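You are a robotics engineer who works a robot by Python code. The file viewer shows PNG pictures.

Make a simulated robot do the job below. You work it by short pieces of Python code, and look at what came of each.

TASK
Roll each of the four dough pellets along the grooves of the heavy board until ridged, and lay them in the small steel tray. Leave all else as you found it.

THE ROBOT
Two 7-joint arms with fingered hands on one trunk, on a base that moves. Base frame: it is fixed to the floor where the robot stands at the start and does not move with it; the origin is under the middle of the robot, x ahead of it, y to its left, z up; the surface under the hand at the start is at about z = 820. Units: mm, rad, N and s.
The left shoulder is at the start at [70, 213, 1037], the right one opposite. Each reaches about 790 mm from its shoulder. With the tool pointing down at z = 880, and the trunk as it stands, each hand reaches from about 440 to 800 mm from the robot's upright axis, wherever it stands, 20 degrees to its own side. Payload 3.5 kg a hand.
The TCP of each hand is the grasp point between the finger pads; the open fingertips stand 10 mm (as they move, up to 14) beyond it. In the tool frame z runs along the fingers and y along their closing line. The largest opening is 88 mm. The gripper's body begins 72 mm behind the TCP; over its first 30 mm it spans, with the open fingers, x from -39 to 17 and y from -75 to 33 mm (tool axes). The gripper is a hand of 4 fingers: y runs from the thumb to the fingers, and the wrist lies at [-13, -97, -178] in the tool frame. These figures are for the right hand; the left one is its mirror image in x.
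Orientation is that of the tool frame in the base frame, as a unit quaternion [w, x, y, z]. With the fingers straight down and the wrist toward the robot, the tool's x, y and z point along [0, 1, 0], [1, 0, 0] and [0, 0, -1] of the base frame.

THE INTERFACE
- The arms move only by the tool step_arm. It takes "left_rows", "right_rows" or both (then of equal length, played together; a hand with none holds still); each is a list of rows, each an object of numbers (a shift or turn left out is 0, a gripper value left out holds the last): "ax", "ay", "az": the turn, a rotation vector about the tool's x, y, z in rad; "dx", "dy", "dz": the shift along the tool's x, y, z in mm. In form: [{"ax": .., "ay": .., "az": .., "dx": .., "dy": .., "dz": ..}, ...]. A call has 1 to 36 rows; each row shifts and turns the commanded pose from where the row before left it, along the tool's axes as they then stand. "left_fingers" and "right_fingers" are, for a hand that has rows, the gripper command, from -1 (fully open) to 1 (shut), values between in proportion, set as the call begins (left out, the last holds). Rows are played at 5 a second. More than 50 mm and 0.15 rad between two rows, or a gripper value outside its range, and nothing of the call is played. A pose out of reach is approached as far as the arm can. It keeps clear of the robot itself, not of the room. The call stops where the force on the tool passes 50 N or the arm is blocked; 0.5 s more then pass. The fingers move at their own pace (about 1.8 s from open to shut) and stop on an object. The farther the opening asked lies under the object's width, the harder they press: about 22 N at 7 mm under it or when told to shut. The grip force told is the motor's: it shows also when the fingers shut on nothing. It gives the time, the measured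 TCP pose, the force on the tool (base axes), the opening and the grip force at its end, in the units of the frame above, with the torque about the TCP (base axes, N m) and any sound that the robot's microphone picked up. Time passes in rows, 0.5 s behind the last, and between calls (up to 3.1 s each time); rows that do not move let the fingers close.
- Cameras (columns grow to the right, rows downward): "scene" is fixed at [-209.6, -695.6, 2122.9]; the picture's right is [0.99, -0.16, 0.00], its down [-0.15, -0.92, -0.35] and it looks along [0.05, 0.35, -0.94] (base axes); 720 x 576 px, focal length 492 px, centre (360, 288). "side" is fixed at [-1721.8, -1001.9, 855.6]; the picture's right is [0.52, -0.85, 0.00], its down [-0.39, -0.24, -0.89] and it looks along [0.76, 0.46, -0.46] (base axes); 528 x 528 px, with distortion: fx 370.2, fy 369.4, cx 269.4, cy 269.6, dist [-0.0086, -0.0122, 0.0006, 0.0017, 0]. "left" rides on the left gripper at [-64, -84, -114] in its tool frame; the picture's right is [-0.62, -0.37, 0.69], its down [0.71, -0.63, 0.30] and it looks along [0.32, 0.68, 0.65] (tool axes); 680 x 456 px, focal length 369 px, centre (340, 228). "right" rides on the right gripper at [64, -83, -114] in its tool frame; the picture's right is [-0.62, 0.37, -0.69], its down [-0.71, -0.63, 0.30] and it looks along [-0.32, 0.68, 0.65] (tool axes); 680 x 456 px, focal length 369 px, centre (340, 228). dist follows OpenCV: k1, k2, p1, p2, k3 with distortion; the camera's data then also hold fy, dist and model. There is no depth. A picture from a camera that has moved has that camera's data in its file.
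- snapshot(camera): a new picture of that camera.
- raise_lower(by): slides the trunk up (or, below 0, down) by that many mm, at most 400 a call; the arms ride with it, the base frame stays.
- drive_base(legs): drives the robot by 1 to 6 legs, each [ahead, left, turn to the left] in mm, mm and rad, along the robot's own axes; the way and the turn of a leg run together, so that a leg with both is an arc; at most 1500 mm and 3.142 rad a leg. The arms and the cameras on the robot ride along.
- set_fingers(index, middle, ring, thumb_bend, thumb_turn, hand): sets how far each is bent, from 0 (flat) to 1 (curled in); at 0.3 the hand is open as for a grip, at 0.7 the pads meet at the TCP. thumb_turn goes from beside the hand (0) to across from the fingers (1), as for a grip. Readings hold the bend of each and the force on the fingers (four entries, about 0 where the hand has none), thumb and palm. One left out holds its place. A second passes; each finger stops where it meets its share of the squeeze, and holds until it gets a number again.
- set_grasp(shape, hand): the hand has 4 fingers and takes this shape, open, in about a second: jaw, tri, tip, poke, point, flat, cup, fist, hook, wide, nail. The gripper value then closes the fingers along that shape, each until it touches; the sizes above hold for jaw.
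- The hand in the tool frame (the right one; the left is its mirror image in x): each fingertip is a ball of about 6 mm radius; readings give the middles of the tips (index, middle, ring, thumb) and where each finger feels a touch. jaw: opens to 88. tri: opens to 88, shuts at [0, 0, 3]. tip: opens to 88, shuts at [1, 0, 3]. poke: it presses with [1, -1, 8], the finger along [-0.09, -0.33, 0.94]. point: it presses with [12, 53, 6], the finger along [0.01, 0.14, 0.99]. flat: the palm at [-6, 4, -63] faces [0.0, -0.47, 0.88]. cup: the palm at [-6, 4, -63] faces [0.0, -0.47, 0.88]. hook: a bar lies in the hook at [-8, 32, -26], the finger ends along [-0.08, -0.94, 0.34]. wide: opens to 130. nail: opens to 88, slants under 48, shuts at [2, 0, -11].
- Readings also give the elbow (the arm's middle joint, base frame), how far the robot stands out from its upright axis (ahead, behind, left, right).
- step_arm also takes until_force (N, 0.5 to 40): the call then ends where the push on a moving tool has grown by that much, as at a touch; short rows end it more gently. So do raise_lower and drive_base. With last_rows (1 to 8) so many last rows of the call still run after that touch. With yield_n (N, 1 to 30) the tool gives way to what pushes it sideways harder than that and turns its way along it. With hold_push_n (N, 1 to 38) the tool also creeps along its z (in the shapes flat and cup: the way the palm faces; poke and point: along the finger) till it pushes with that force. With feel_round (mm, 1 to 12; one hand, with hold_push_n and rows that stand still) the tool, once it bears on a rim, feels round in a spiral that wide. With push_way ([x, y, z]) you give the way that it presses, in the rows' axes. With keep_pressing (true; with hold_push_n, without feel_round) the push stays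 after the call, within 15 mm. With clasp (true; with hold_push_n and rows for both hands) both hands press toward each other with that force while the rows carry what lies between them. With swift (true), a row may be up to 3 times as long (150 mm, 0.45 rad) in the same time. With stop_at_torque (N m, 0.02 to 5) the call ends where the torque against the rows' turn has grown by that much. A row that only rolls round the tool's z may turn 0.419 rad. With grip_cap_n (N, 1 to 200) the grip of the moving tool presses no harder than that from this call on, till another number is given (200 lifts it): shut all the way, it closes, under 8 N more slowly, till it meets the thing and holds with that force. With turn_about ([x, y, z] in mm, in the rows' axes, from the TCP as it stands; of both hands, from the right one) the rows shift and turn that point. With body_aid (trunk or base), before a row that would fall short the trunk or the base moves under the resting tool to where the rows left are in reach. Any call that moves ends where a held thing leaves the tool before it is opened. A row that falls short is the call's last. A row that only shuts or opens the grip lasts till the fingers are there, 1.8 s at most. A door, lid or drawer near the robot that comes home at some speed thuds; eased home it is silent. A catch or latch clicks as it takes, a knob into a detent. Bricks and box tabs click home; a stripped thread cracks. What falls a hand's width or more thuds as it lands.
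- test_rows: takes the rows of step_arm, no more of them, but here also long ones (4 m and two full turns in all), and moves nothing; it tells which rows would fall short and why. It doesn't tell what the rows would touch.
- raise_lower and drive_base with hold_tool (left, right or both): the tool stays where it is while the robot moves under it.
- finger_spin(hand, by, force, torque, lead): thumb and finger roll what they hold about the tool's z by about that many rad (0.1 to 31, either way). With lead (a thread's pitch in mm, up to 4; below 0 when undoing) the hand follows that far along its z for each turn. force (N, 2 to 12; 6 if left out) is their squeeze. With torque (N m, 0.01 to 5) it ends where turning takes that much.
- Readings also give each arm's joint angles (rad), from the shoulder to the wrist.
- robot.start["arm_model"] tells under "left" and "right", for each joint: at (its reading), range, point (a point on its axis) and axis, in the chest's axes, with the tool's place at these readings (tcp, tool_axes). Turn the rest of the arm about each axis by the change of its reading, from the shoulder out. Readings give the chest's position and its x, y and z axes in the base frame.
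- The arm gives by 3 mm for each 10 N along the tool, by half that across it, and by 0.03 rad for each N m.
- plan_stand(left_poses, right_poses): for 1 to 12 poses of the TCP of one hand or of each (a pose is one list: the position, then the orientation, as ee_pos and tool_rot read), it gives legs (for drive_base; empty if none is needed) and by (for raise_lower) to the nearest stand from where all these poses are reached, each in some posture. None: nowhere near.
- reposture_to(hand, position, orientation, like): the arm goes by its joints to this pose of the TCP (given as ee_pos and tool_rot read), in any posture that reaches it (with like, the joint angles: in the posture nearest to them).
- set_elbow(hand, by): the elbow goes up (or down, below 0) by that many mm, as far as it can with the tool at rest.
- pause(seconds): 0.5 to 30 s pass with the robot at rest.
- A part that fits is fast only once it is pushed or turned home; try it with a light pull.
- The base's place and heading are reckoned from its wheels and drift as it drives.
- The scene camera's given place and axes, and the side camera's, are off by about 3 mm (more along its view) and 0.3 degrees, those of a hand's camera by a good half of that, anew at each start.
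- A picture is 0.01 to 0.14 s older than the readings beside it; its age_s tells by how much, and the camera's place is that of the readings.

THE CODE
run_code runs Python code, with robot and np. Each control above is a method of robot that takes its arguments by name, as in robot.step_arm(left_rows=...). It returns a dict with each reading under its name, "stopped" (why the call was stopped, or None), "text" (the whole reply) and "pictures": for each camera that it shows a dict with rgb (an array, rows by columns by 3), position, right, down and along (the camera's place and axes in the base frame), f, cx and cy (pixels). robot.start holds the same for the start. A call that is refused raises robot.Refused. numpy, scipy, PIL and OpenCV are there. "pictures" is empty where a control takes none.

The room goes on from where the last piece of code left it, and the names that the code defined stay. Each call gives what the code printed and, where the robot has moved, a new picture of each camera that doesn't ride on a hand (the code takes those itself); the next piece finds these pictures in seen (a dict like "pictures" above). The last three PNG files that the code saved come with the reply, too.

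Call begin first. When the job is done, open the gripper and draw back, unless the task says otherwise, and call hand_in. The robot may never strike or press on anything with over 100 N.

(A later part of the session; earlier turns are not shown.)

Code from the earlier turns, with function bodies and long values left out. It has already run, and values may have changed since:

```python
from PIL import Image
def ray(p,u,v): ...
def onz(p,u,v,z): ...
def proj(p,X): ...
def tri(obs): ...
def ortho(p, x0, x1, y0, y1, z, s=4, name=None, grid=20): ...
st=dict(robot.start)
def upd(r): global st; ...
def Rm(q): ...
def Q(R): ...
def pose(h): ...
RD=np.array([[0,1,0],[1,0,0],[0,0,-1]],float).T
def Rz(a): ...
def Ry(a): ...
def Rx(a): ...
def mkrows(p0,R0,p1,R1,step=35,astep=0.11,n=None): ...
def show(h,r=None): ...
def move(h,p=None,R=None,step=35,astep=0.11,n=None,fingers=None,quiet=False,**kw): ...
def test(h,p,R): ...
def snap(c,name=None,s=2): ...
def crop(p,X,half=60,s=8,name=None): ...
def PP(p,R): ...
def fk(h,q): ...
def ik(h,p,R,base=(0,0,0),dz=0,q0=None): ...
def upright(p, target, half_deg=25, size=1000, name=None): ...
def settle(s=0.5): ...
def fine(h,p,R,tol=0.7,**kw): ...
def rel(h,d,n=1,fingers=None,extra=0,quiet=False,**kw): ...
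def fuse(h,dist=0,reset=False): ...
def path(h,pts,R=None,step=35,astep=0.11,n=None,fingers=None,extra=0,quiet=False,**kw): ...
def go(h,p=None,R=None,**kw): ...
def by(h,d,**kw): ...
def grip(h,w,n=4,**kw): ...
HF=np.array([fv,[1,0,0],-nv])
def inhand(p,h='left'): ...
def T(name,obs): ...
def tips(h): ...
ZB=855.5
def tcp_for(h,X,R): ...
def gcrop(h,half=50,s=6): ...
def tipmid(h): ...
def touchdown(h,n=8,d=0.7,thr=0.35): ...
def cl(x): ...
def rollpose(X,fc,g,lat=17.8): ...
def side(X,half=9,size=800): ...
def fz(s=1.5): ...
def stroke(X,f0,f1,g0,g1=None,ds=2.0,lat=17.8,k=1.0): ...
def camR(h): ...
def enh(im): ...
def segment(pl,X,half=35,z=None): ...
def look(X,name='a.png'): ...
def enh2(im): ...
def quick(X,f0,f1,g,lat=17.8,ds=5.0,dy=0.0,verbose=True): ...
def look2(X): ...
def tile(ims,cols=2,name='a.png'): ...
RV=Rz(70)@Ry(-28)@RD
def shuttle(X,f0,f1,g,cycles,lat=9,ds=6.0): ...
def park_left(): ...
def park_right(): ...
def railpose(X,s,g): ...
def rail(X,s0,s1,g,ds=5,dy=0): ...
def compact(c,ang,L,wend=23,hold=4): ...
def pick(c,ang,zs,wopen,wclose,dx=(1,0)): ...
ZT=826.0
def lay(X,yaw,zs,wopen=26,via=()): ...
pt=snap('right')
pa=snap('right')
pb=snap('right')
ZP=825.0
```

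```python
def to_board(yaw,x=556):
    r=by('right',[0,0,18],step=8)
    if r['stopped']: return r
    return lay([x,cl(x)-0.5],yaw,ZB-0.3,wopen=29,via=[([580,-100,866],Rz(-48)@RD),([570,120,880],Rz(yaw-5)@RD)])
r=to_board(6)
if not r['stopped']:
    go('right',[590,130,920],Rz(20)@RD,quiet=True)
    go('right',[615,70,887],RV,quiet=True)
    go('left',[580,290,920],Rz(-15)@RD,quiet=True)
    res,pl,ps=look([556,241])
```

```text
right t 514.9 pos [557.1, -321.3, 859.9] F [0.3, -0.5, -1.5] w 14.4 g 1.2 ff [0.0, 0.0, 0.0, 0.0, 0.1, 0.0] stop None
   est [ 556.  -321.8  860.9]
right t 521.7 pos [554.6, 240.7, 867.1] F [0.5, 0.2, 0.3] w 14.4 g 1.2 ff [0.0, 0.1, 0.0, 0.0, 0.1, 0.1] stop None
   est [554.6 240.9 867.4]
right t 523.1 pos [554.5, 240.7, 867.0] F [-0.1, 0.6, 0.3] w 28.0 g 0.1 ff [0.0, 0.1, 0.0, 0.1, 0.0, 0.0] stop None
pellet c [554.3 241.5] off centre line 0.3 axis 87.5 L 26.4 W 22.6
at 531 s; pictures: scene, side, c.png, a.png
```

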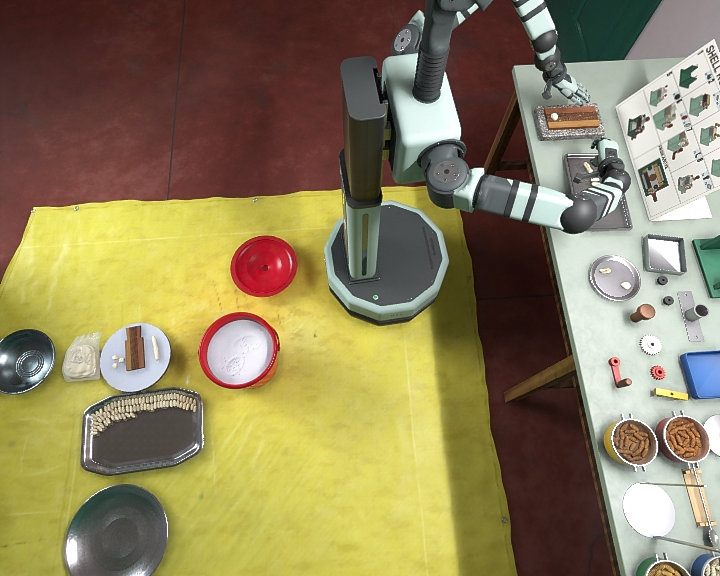

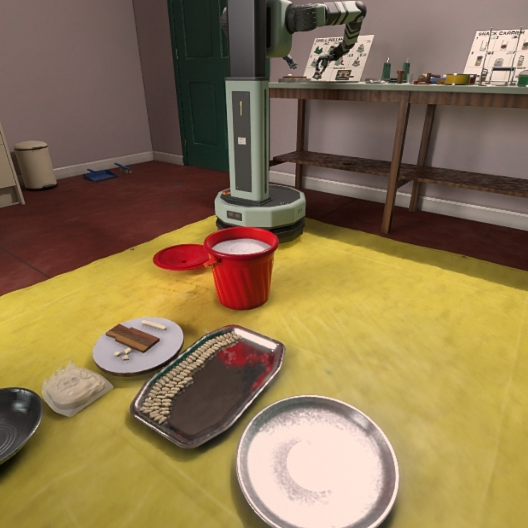

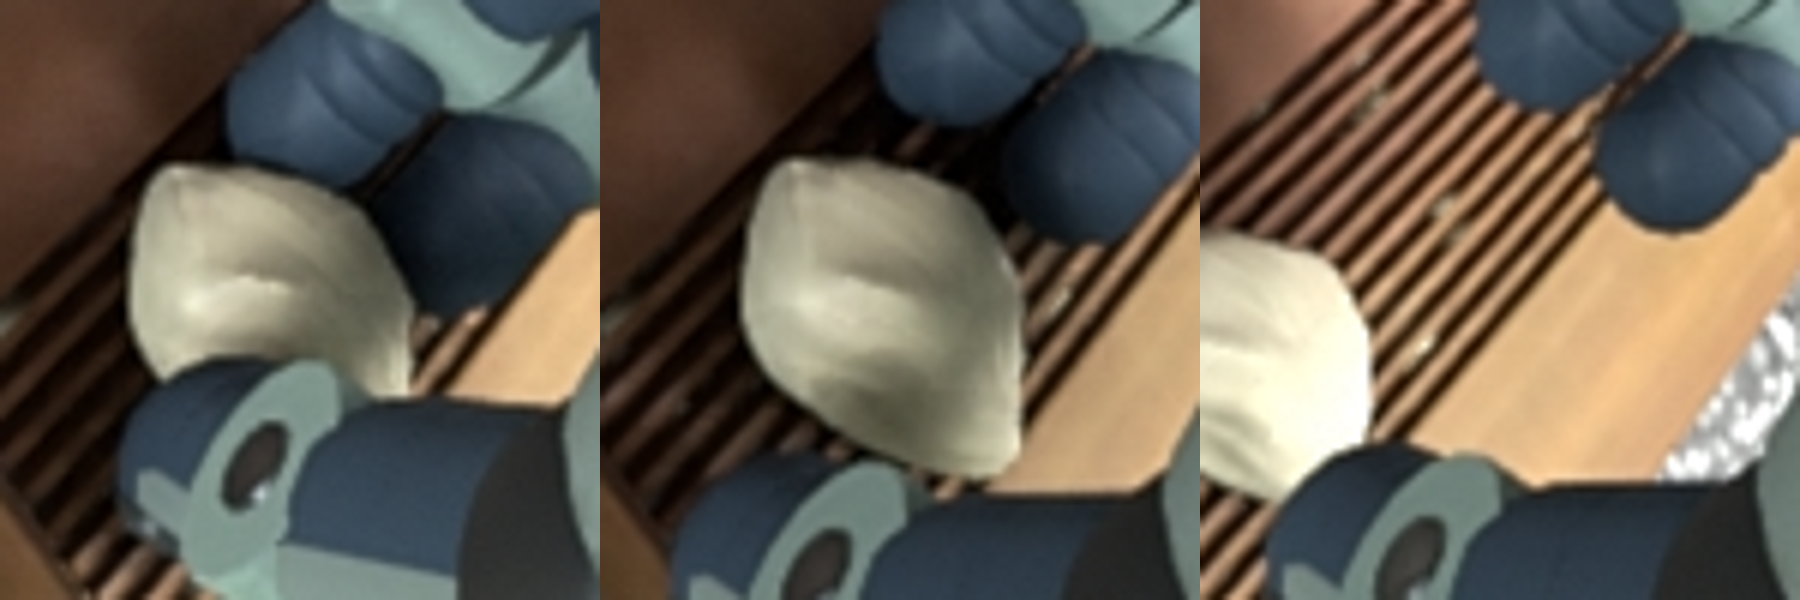

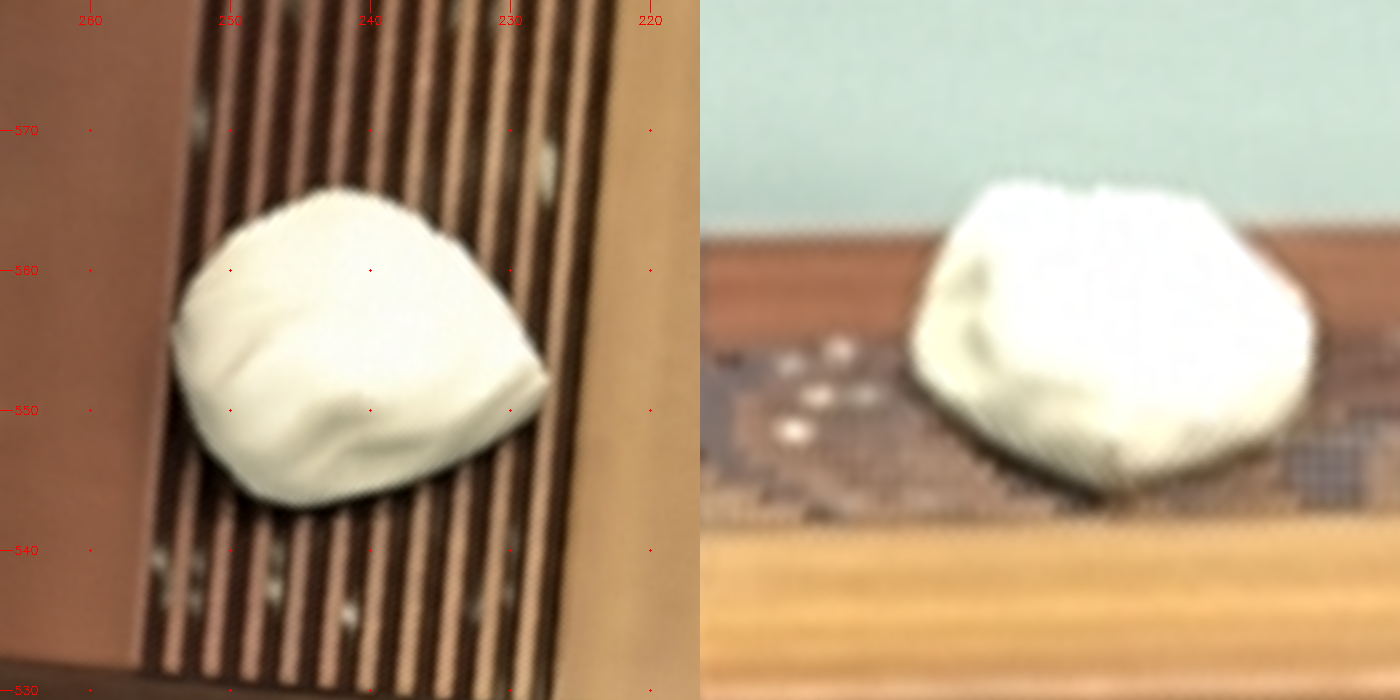

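```python
X=rail(res[0]+[0,0.5],80,8,10,ds=5)
res,pl,ps=look(X)
im,_=crop(pl,[*res[0],862],half=70,s=5);tile([im,enh2(im)],2,'c.png')
```

```text
F [-1.1, 0.3, 0.2] [0.0, 0.0, 0.0, 0.0, 0.0, 0.1] [0.1 0.6 0.2] None
pellet c [629.2 237.7] off centre line 3.0 axis 75.0 L 36.5 W 15.9
at 541 s; pictures: scene, side, a.png, c.png
```

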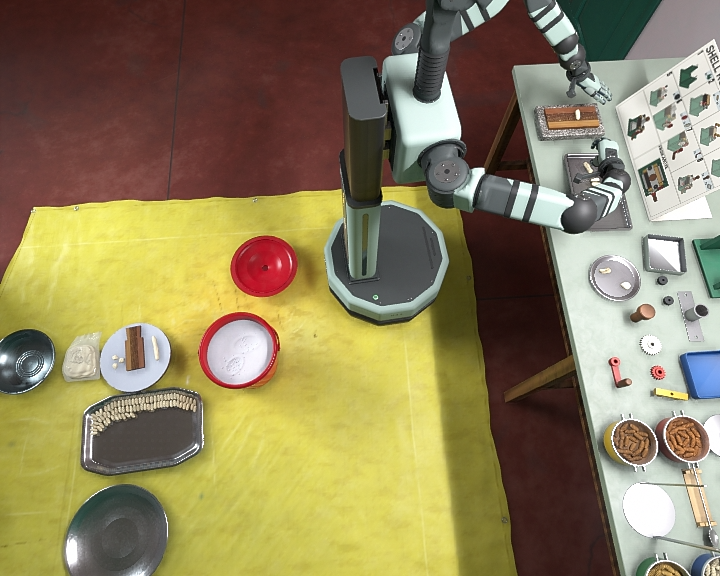

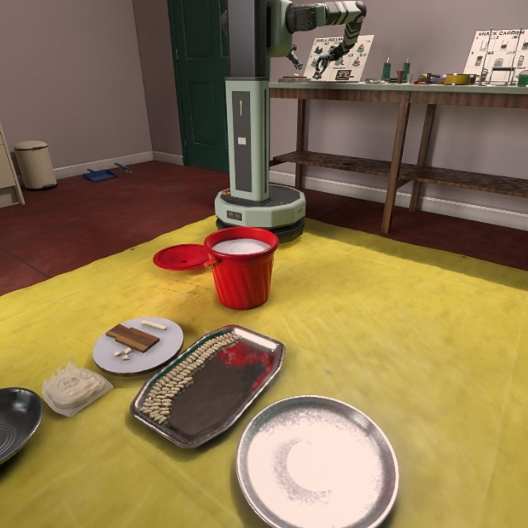

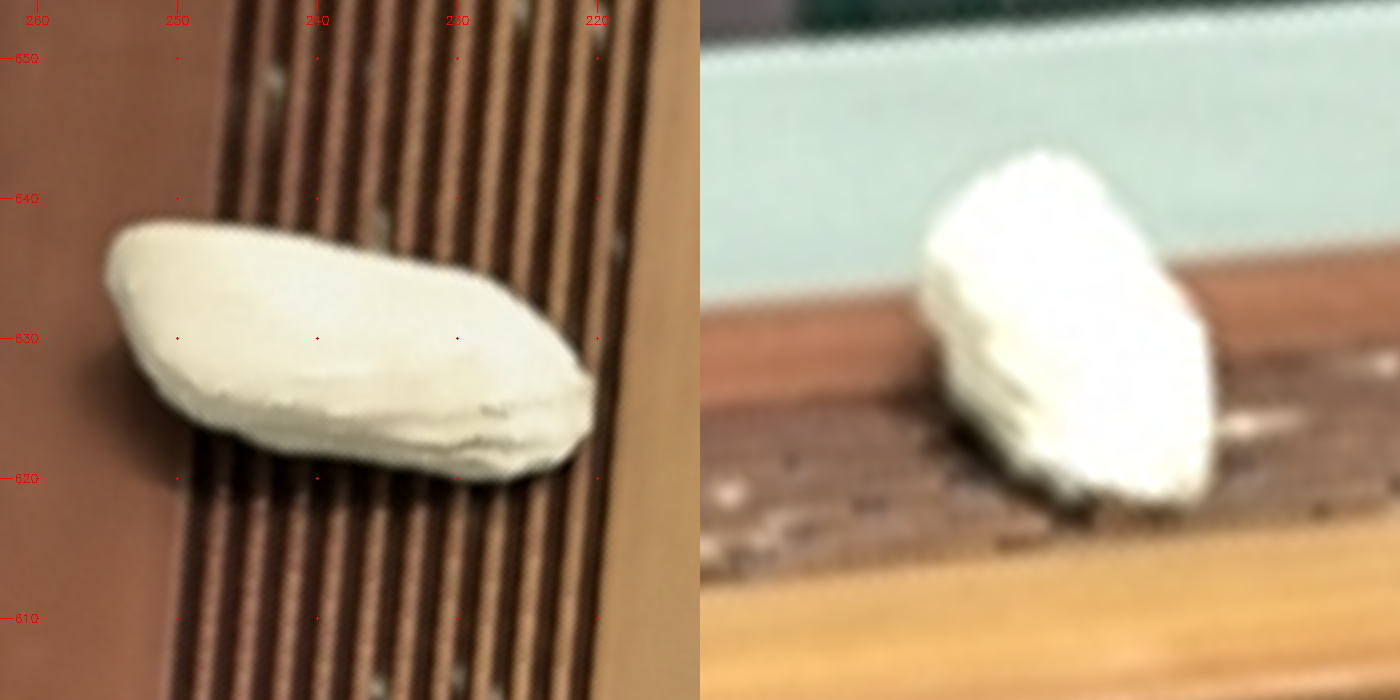

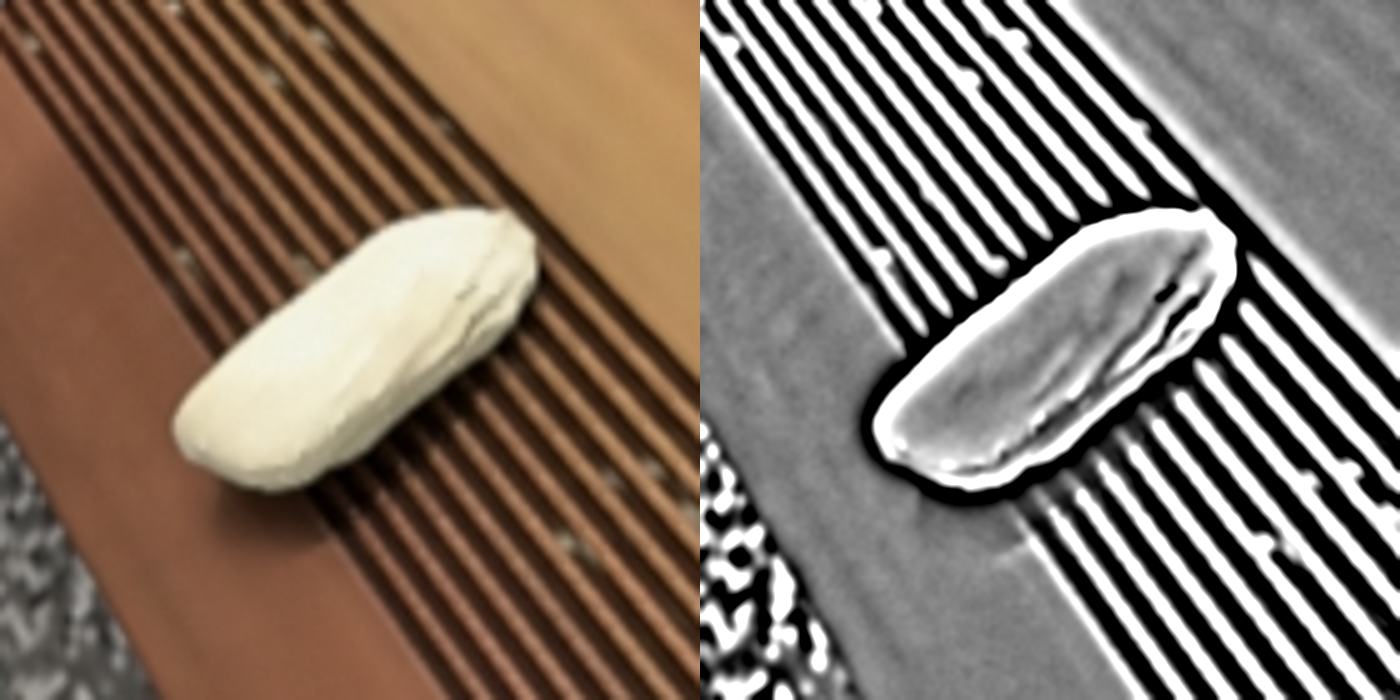

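```python
r=upd(robot.set_fingers(hand='left',middle=0.1))
r=upd(robot.set_fingers(hand='left',middle=0.03));settle(0.5)
print(st['left_bend'],[(HF@np.array(t)).round(1) for t in st['left_fingertips']])
RR_=Rz(-5)@Rx(-3)@Ry(-28.4)@RD
ims=[]
for f0,f1 in ((62,43),(62,43),(43,62),(43,62)):
    X=quick(res[0],f0,f1,10,dy=np.clip(cl(res[0][0])-res[0][1],-2,2))
    res,im,pl=look2(X);ims.append(im)
    if res is None or abs(res[1]-85)>30 or res[0][0]>675: break
tile(ims,2,'a.png')
```

```text
[0.0, 0.03, 0.0, 0.32, 0.0] [array([ 61. , -10.5,  56.8]), array([69.7,  8.6, 51.6]), array([62.9, 27. , 55.6]), array([ 24.2, -34.2,  56.7])]
F [1.4, 0.2, 1.3] [0.0, 0.0, 0.0, 0.0, 0.0, 0.1] [ 0.1 -0.1  0.1] None
pellet c [648.1 231.9] off centre line -1.1 axis 76.6 L 35.2 W 16.8
F [0.9, 0.5, 0.9] [0.0, 0.1, 0.0, 0.1, 0.1, 0.0] [ 0.8 -1.8  2.9] None
pellet c [666.4 230.5] off centre line -0.9 axis 79.8 L 37.1 W 16.9
F [0.6, 0.0, 1.0] [0.0, 0.0, 0.0, 0.1, 0.0, 0.1] [ 2.1 -1.   0.2] None
pellet c [645.2 233.6] off centre line 0.3 axis 76.7 L 37.1 W 16.1
F [-0.1, -0.3, 0.5] [0.0, 0.0, 0.0, 0.1, 0.0, 0.0] [1.2 0.2 1.1] None
pellet c [625.7 234.8] off centre line -0.2 axis 78.5 L 39.9 W 16.1
at 571 s; pictures: scene, side, a.png
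```

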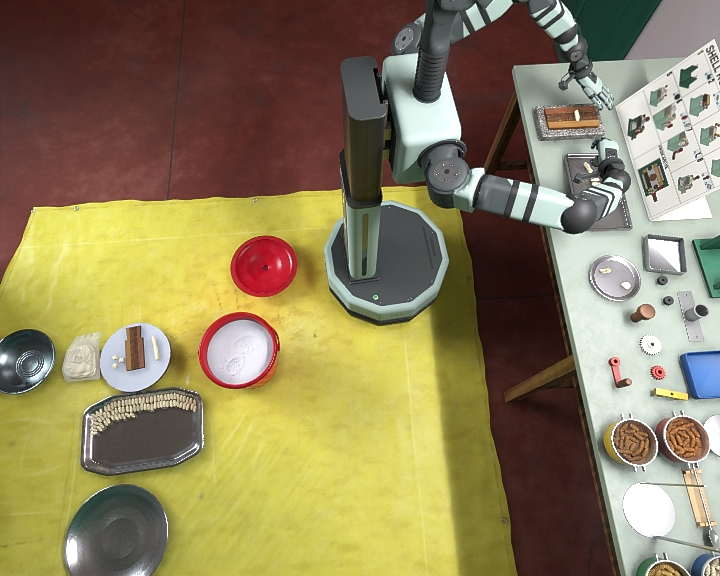

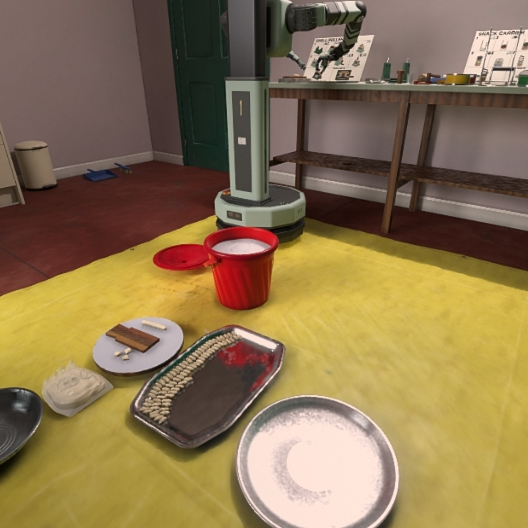

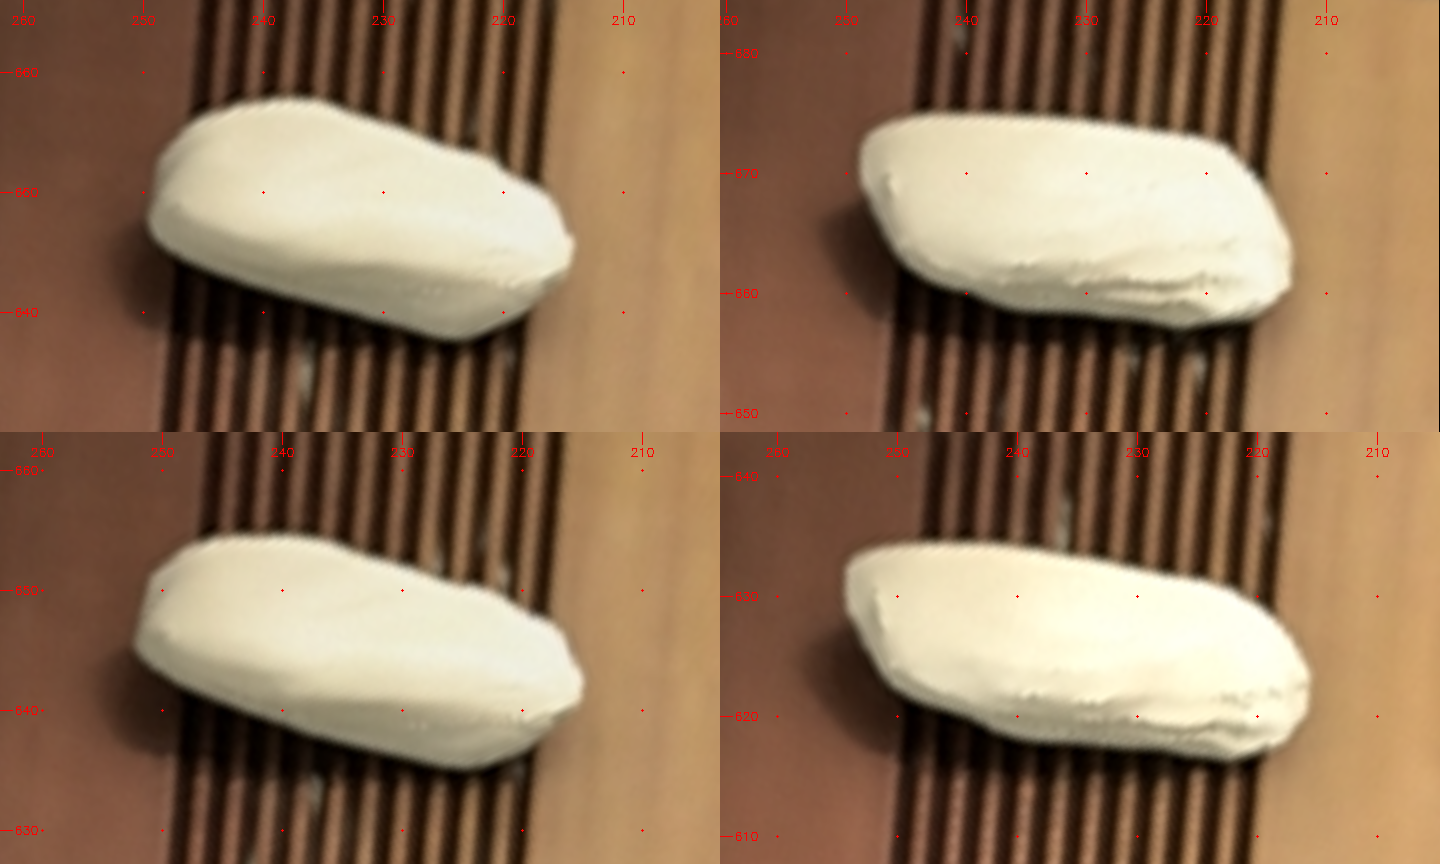

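```python
r=upd(robot.set_fingers(hand='left',middle=0.0))
X=rail(res[0],8,74,8.5,ds=8)
res,pl,ps=look(X)
```

```text
F [0.1, 0.1, 1.0] [0.0, 0.0, 0.1, 0.1, 0.0, 0.0] [ 0.8 -1.3  1.7] None
pellet c [555.5 239.7] off centre line -1.4 axis 93.7 L 41.7 W 14.8
at 580 s; pictures: scene, side, a.png
```

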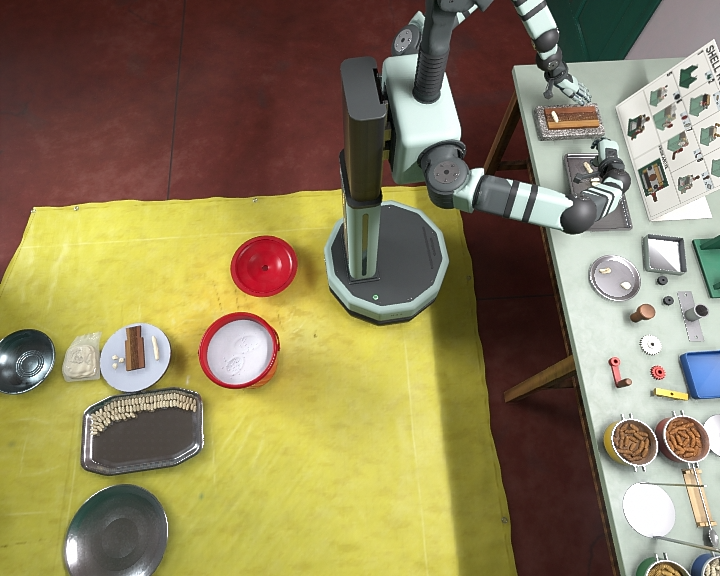

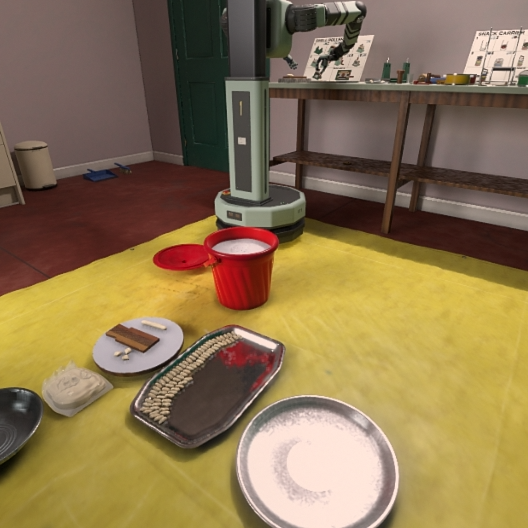

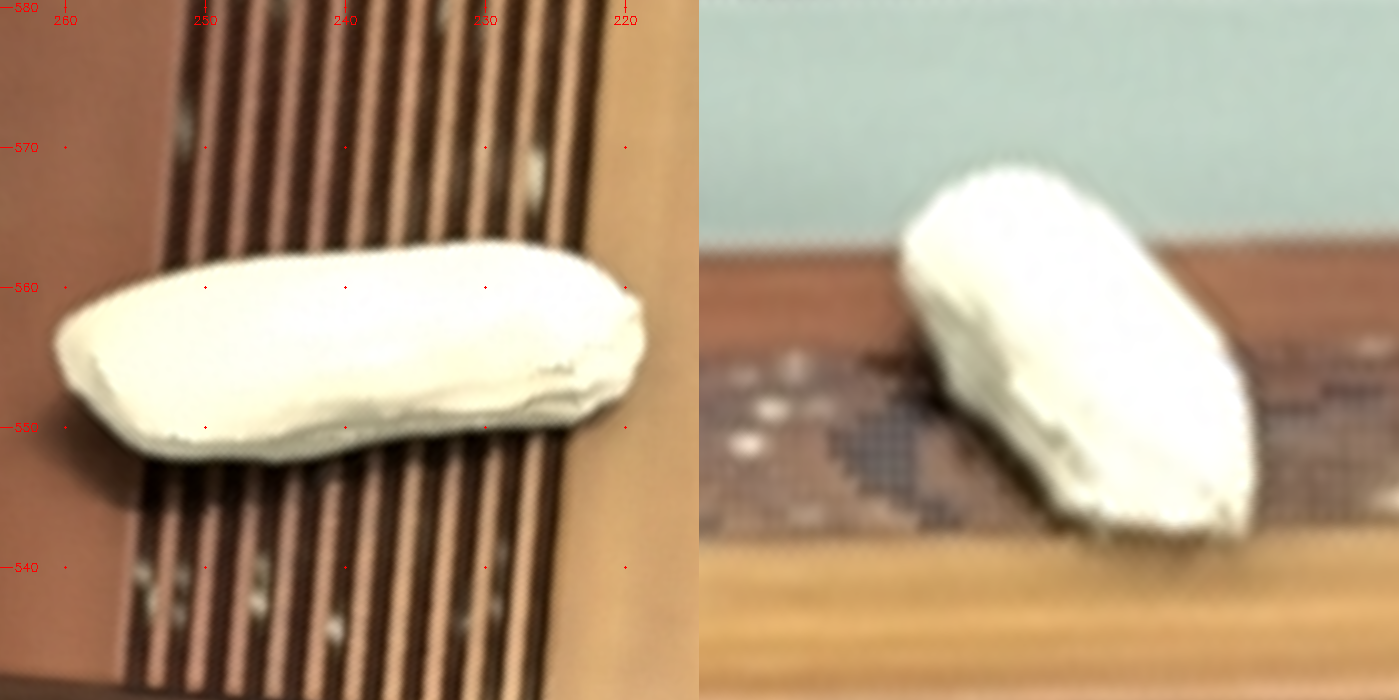

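```python
c1=res[0].copy();a1=res[1]
park_left()
go('right',[600,120,920],Rz(80)@RD,quiet=True)
r=pick(c1,a1+90,ZB,52,28)
```

```text
right t 585.2 pos [596.8, 119.8, 920.7] F [0.2, 0.1, -0.8] w 51.6 g 0.1 ff [0.0, 0.0, 0.0, 0.0, 0.1, 0.0] stop None
touch [861.69 862.99 913.03 864.48] [0.3, 0.7, 0.0, 0.0, 0.0, 0.0] 2
right t 591.8 pos [556.3, 240.0, 866.8] F [0.2, 0.7, 1.5] w 32.0 g 0.7 ff [1.3, 0.0, 0.1, 0.0, 0.6, 0.0] stop None
right t 593.1 pos [555.2, 241.9, 874.8] F [0.2, 0.0, 0.1] w 28.6 g 0.0 ff [0.0, 0.0, 0.1, 0.0, 0.0, 0.0] stop stopped in row 3 (right hand): the held thing left the tool; the commanded pose is now the measured one
   est [555.2 241.9 874.8]
at 593 s; pictures: scene, side, c.png
```

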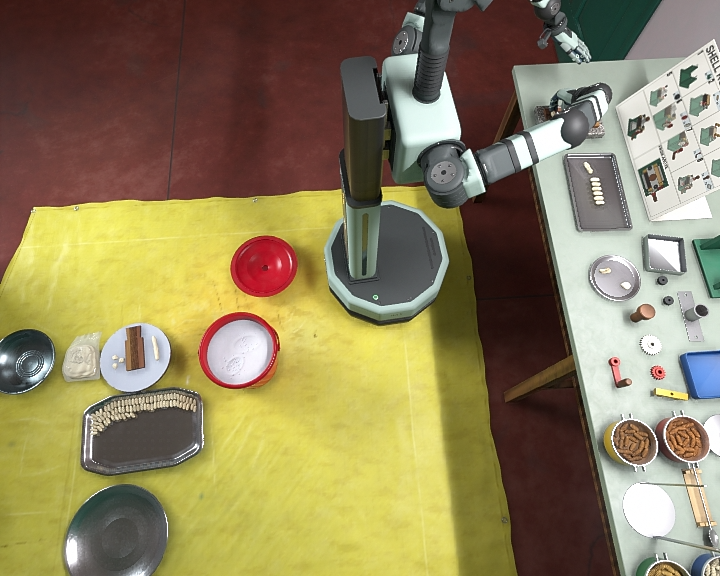

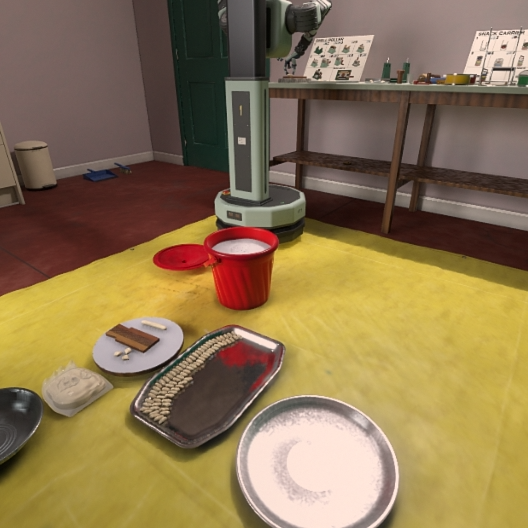

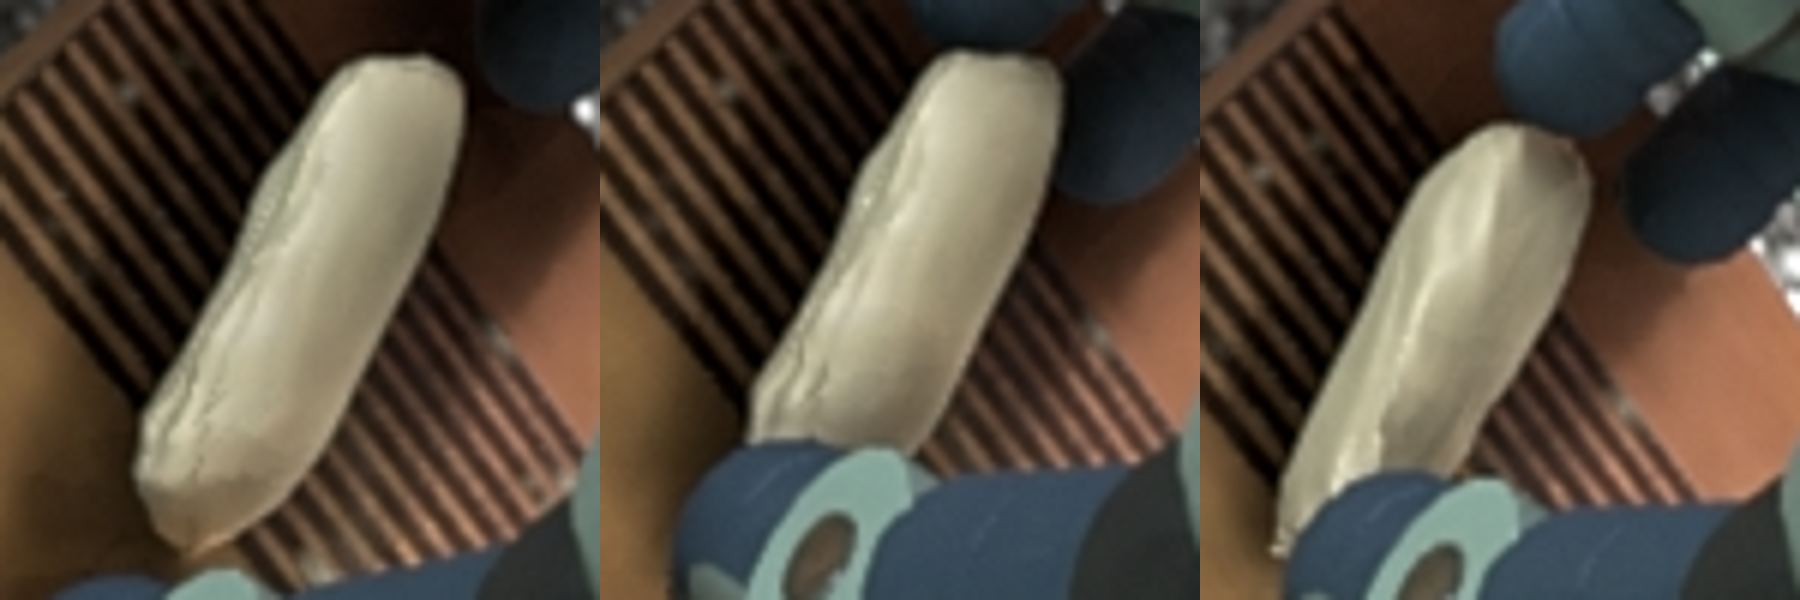

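```python
grip('right',40,n=2)
by('right',[0,0,25],step=8,quiet=True)
go('right',[552,225,900],Rz(0)@RD,extra=2,quiet=True)
pr=snap('right');res=segment(pr,c1);ortho(pr,530,585,210,270,ZB+6.5,s=12,grid=10,name='a.png')
def pick(c,ang,zs,wopen,wclose,dx=(1,0),up=0.9):
    R=Rz(ang-90)@RD
    grip('right',wopen,n=2)
    X=np.array([c[0]+dx[0],c[1]+dx[1]])
    go('right',tcp_for('right',[*X,zs+45],R),R,quiet=True)
    go('right',tcp_for('right',[*X,zs+24],R),R,step=10,extra=2,quiet=True)
    go('right',tcp_for('right',[*X,zs+10.5],R),R,step=6,extra=2,quiet=True)
    touchdown('right',8)
    by('right',[0,0,up],quiet=True)
    ims=[gcrop('right')]
    grip('right',wclose,n=2,grip_cap_n=1);ims.append(gcrop('right'))
    r=by('right',[0,0,9],step=3);ims.append(gcrop('right'))
    tile(ims,3,'c.png');return r
```

```text
right t 594.1 pos [555.1, 241.9, 874.7] F [-0.4, -0.6, 0.6] w 39.0 g 0.0 ff [0.1, 0.0, 0.0, 0.0, 0.0, 0.1] stop None
pellet c [556.1 240.6] off centre line -0.5 axis 97.3 L 40.5 W 15.0
at 599 s; pictures: scene, side, a.png
```

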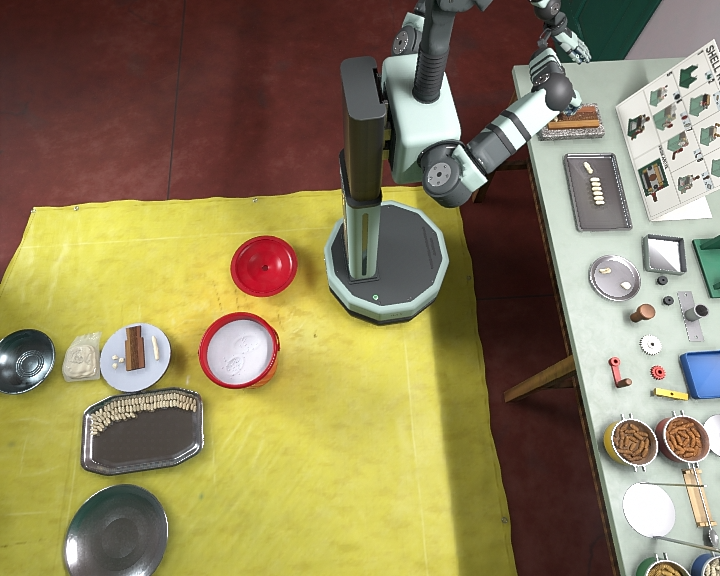

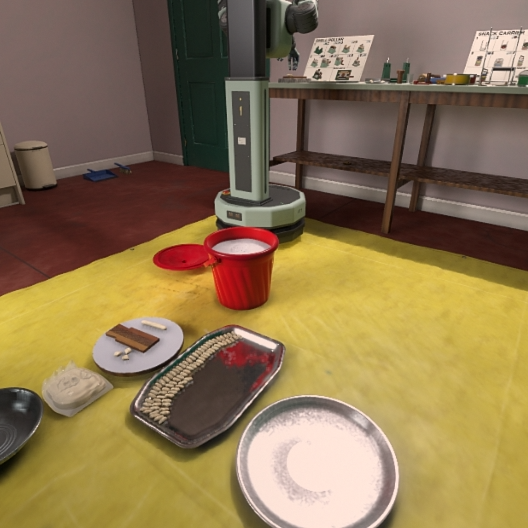

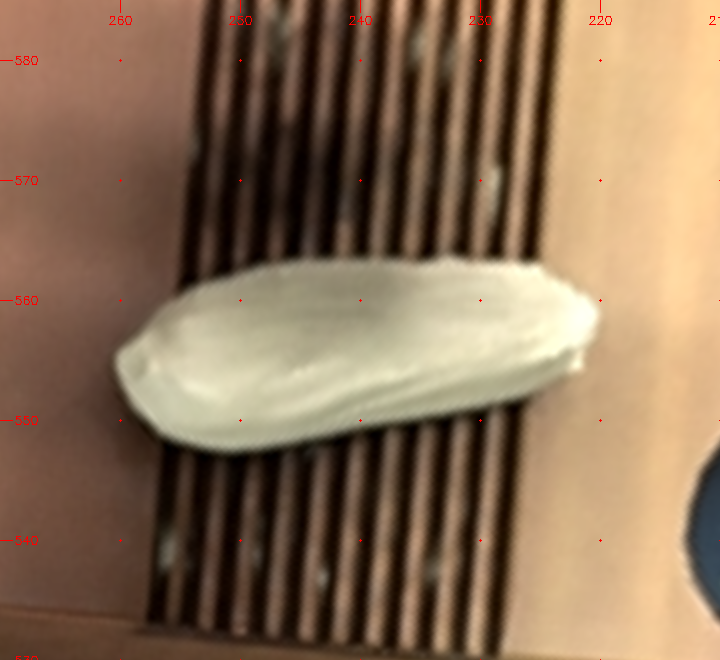

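```python
r=pick(res[0],res[1],ZB,26,11,dx=(-0.3,0.5))
Image.open('c.png').save('c0.png')
if not r['stopped'] and st['right_grasp_force']>0.15:
    r=lay([580,-45],-6,ZT-1.5,wopen=22,via=[([562,200,880],Rz(0)@RD),([578,60,865],Rz(-6)@RD)])
    go('right',[565,-80,885],Rz(-6)@RD,extra=1,quiet=True)
    pt=snap('right');ortho(pt,540,660,-100,20,832,s=7,grid=10,name='a.png')
```

```text
right t 600.0 pos [551.9, 225.2, 899.3] F [-0.9, 0.4, -0.1] w 26.6 g 0.0 ff [0.1, 0.0, 0.0, 0.0, 0.1, 0.0] stop None
touch [862.7  863.45 912.84 862.85] [0.0, 0.1, 0.1, 0.0, 2.4, 0.0] 4
right t 607.6 pos [555.9, 242.6, 867.9] F [-0.4, -0.6, 0.7] w 11.1 g 0.1 ff [0.0, 0.0, 0.1, 0.1, 0.0, 0.0] stop None
right t 608.5 pos [556.7, 241.2, 875.8] F [0.6, -0.4, 0.1] w 10.0 g 0.2 ff [0.0, 0.0, 0.0, 0.0, 0.1, 0.0] stop None
   est [556.2 241.8 876.3]
right t 612.9 pos [580.2, -45.2, 837.2] F [0.0, 0.1, 0.1] w 10.0 g 0.2 ff [0.1, 0.0, 0.0, 0.0, 0.0, 0.0] stop None
   est [580.4 -45.2 837.1]
right t 614.1 pos [580.4, -45.0, 837.6] F [0.1, -0.2, -0.2] w 20.4 g 0.1 ff [0.0, 0.0, 0.1, 0.0, 0.0, 0.0] stop None
at 616 s; pictures: scene, side, c0.png, c.png, a.png
```

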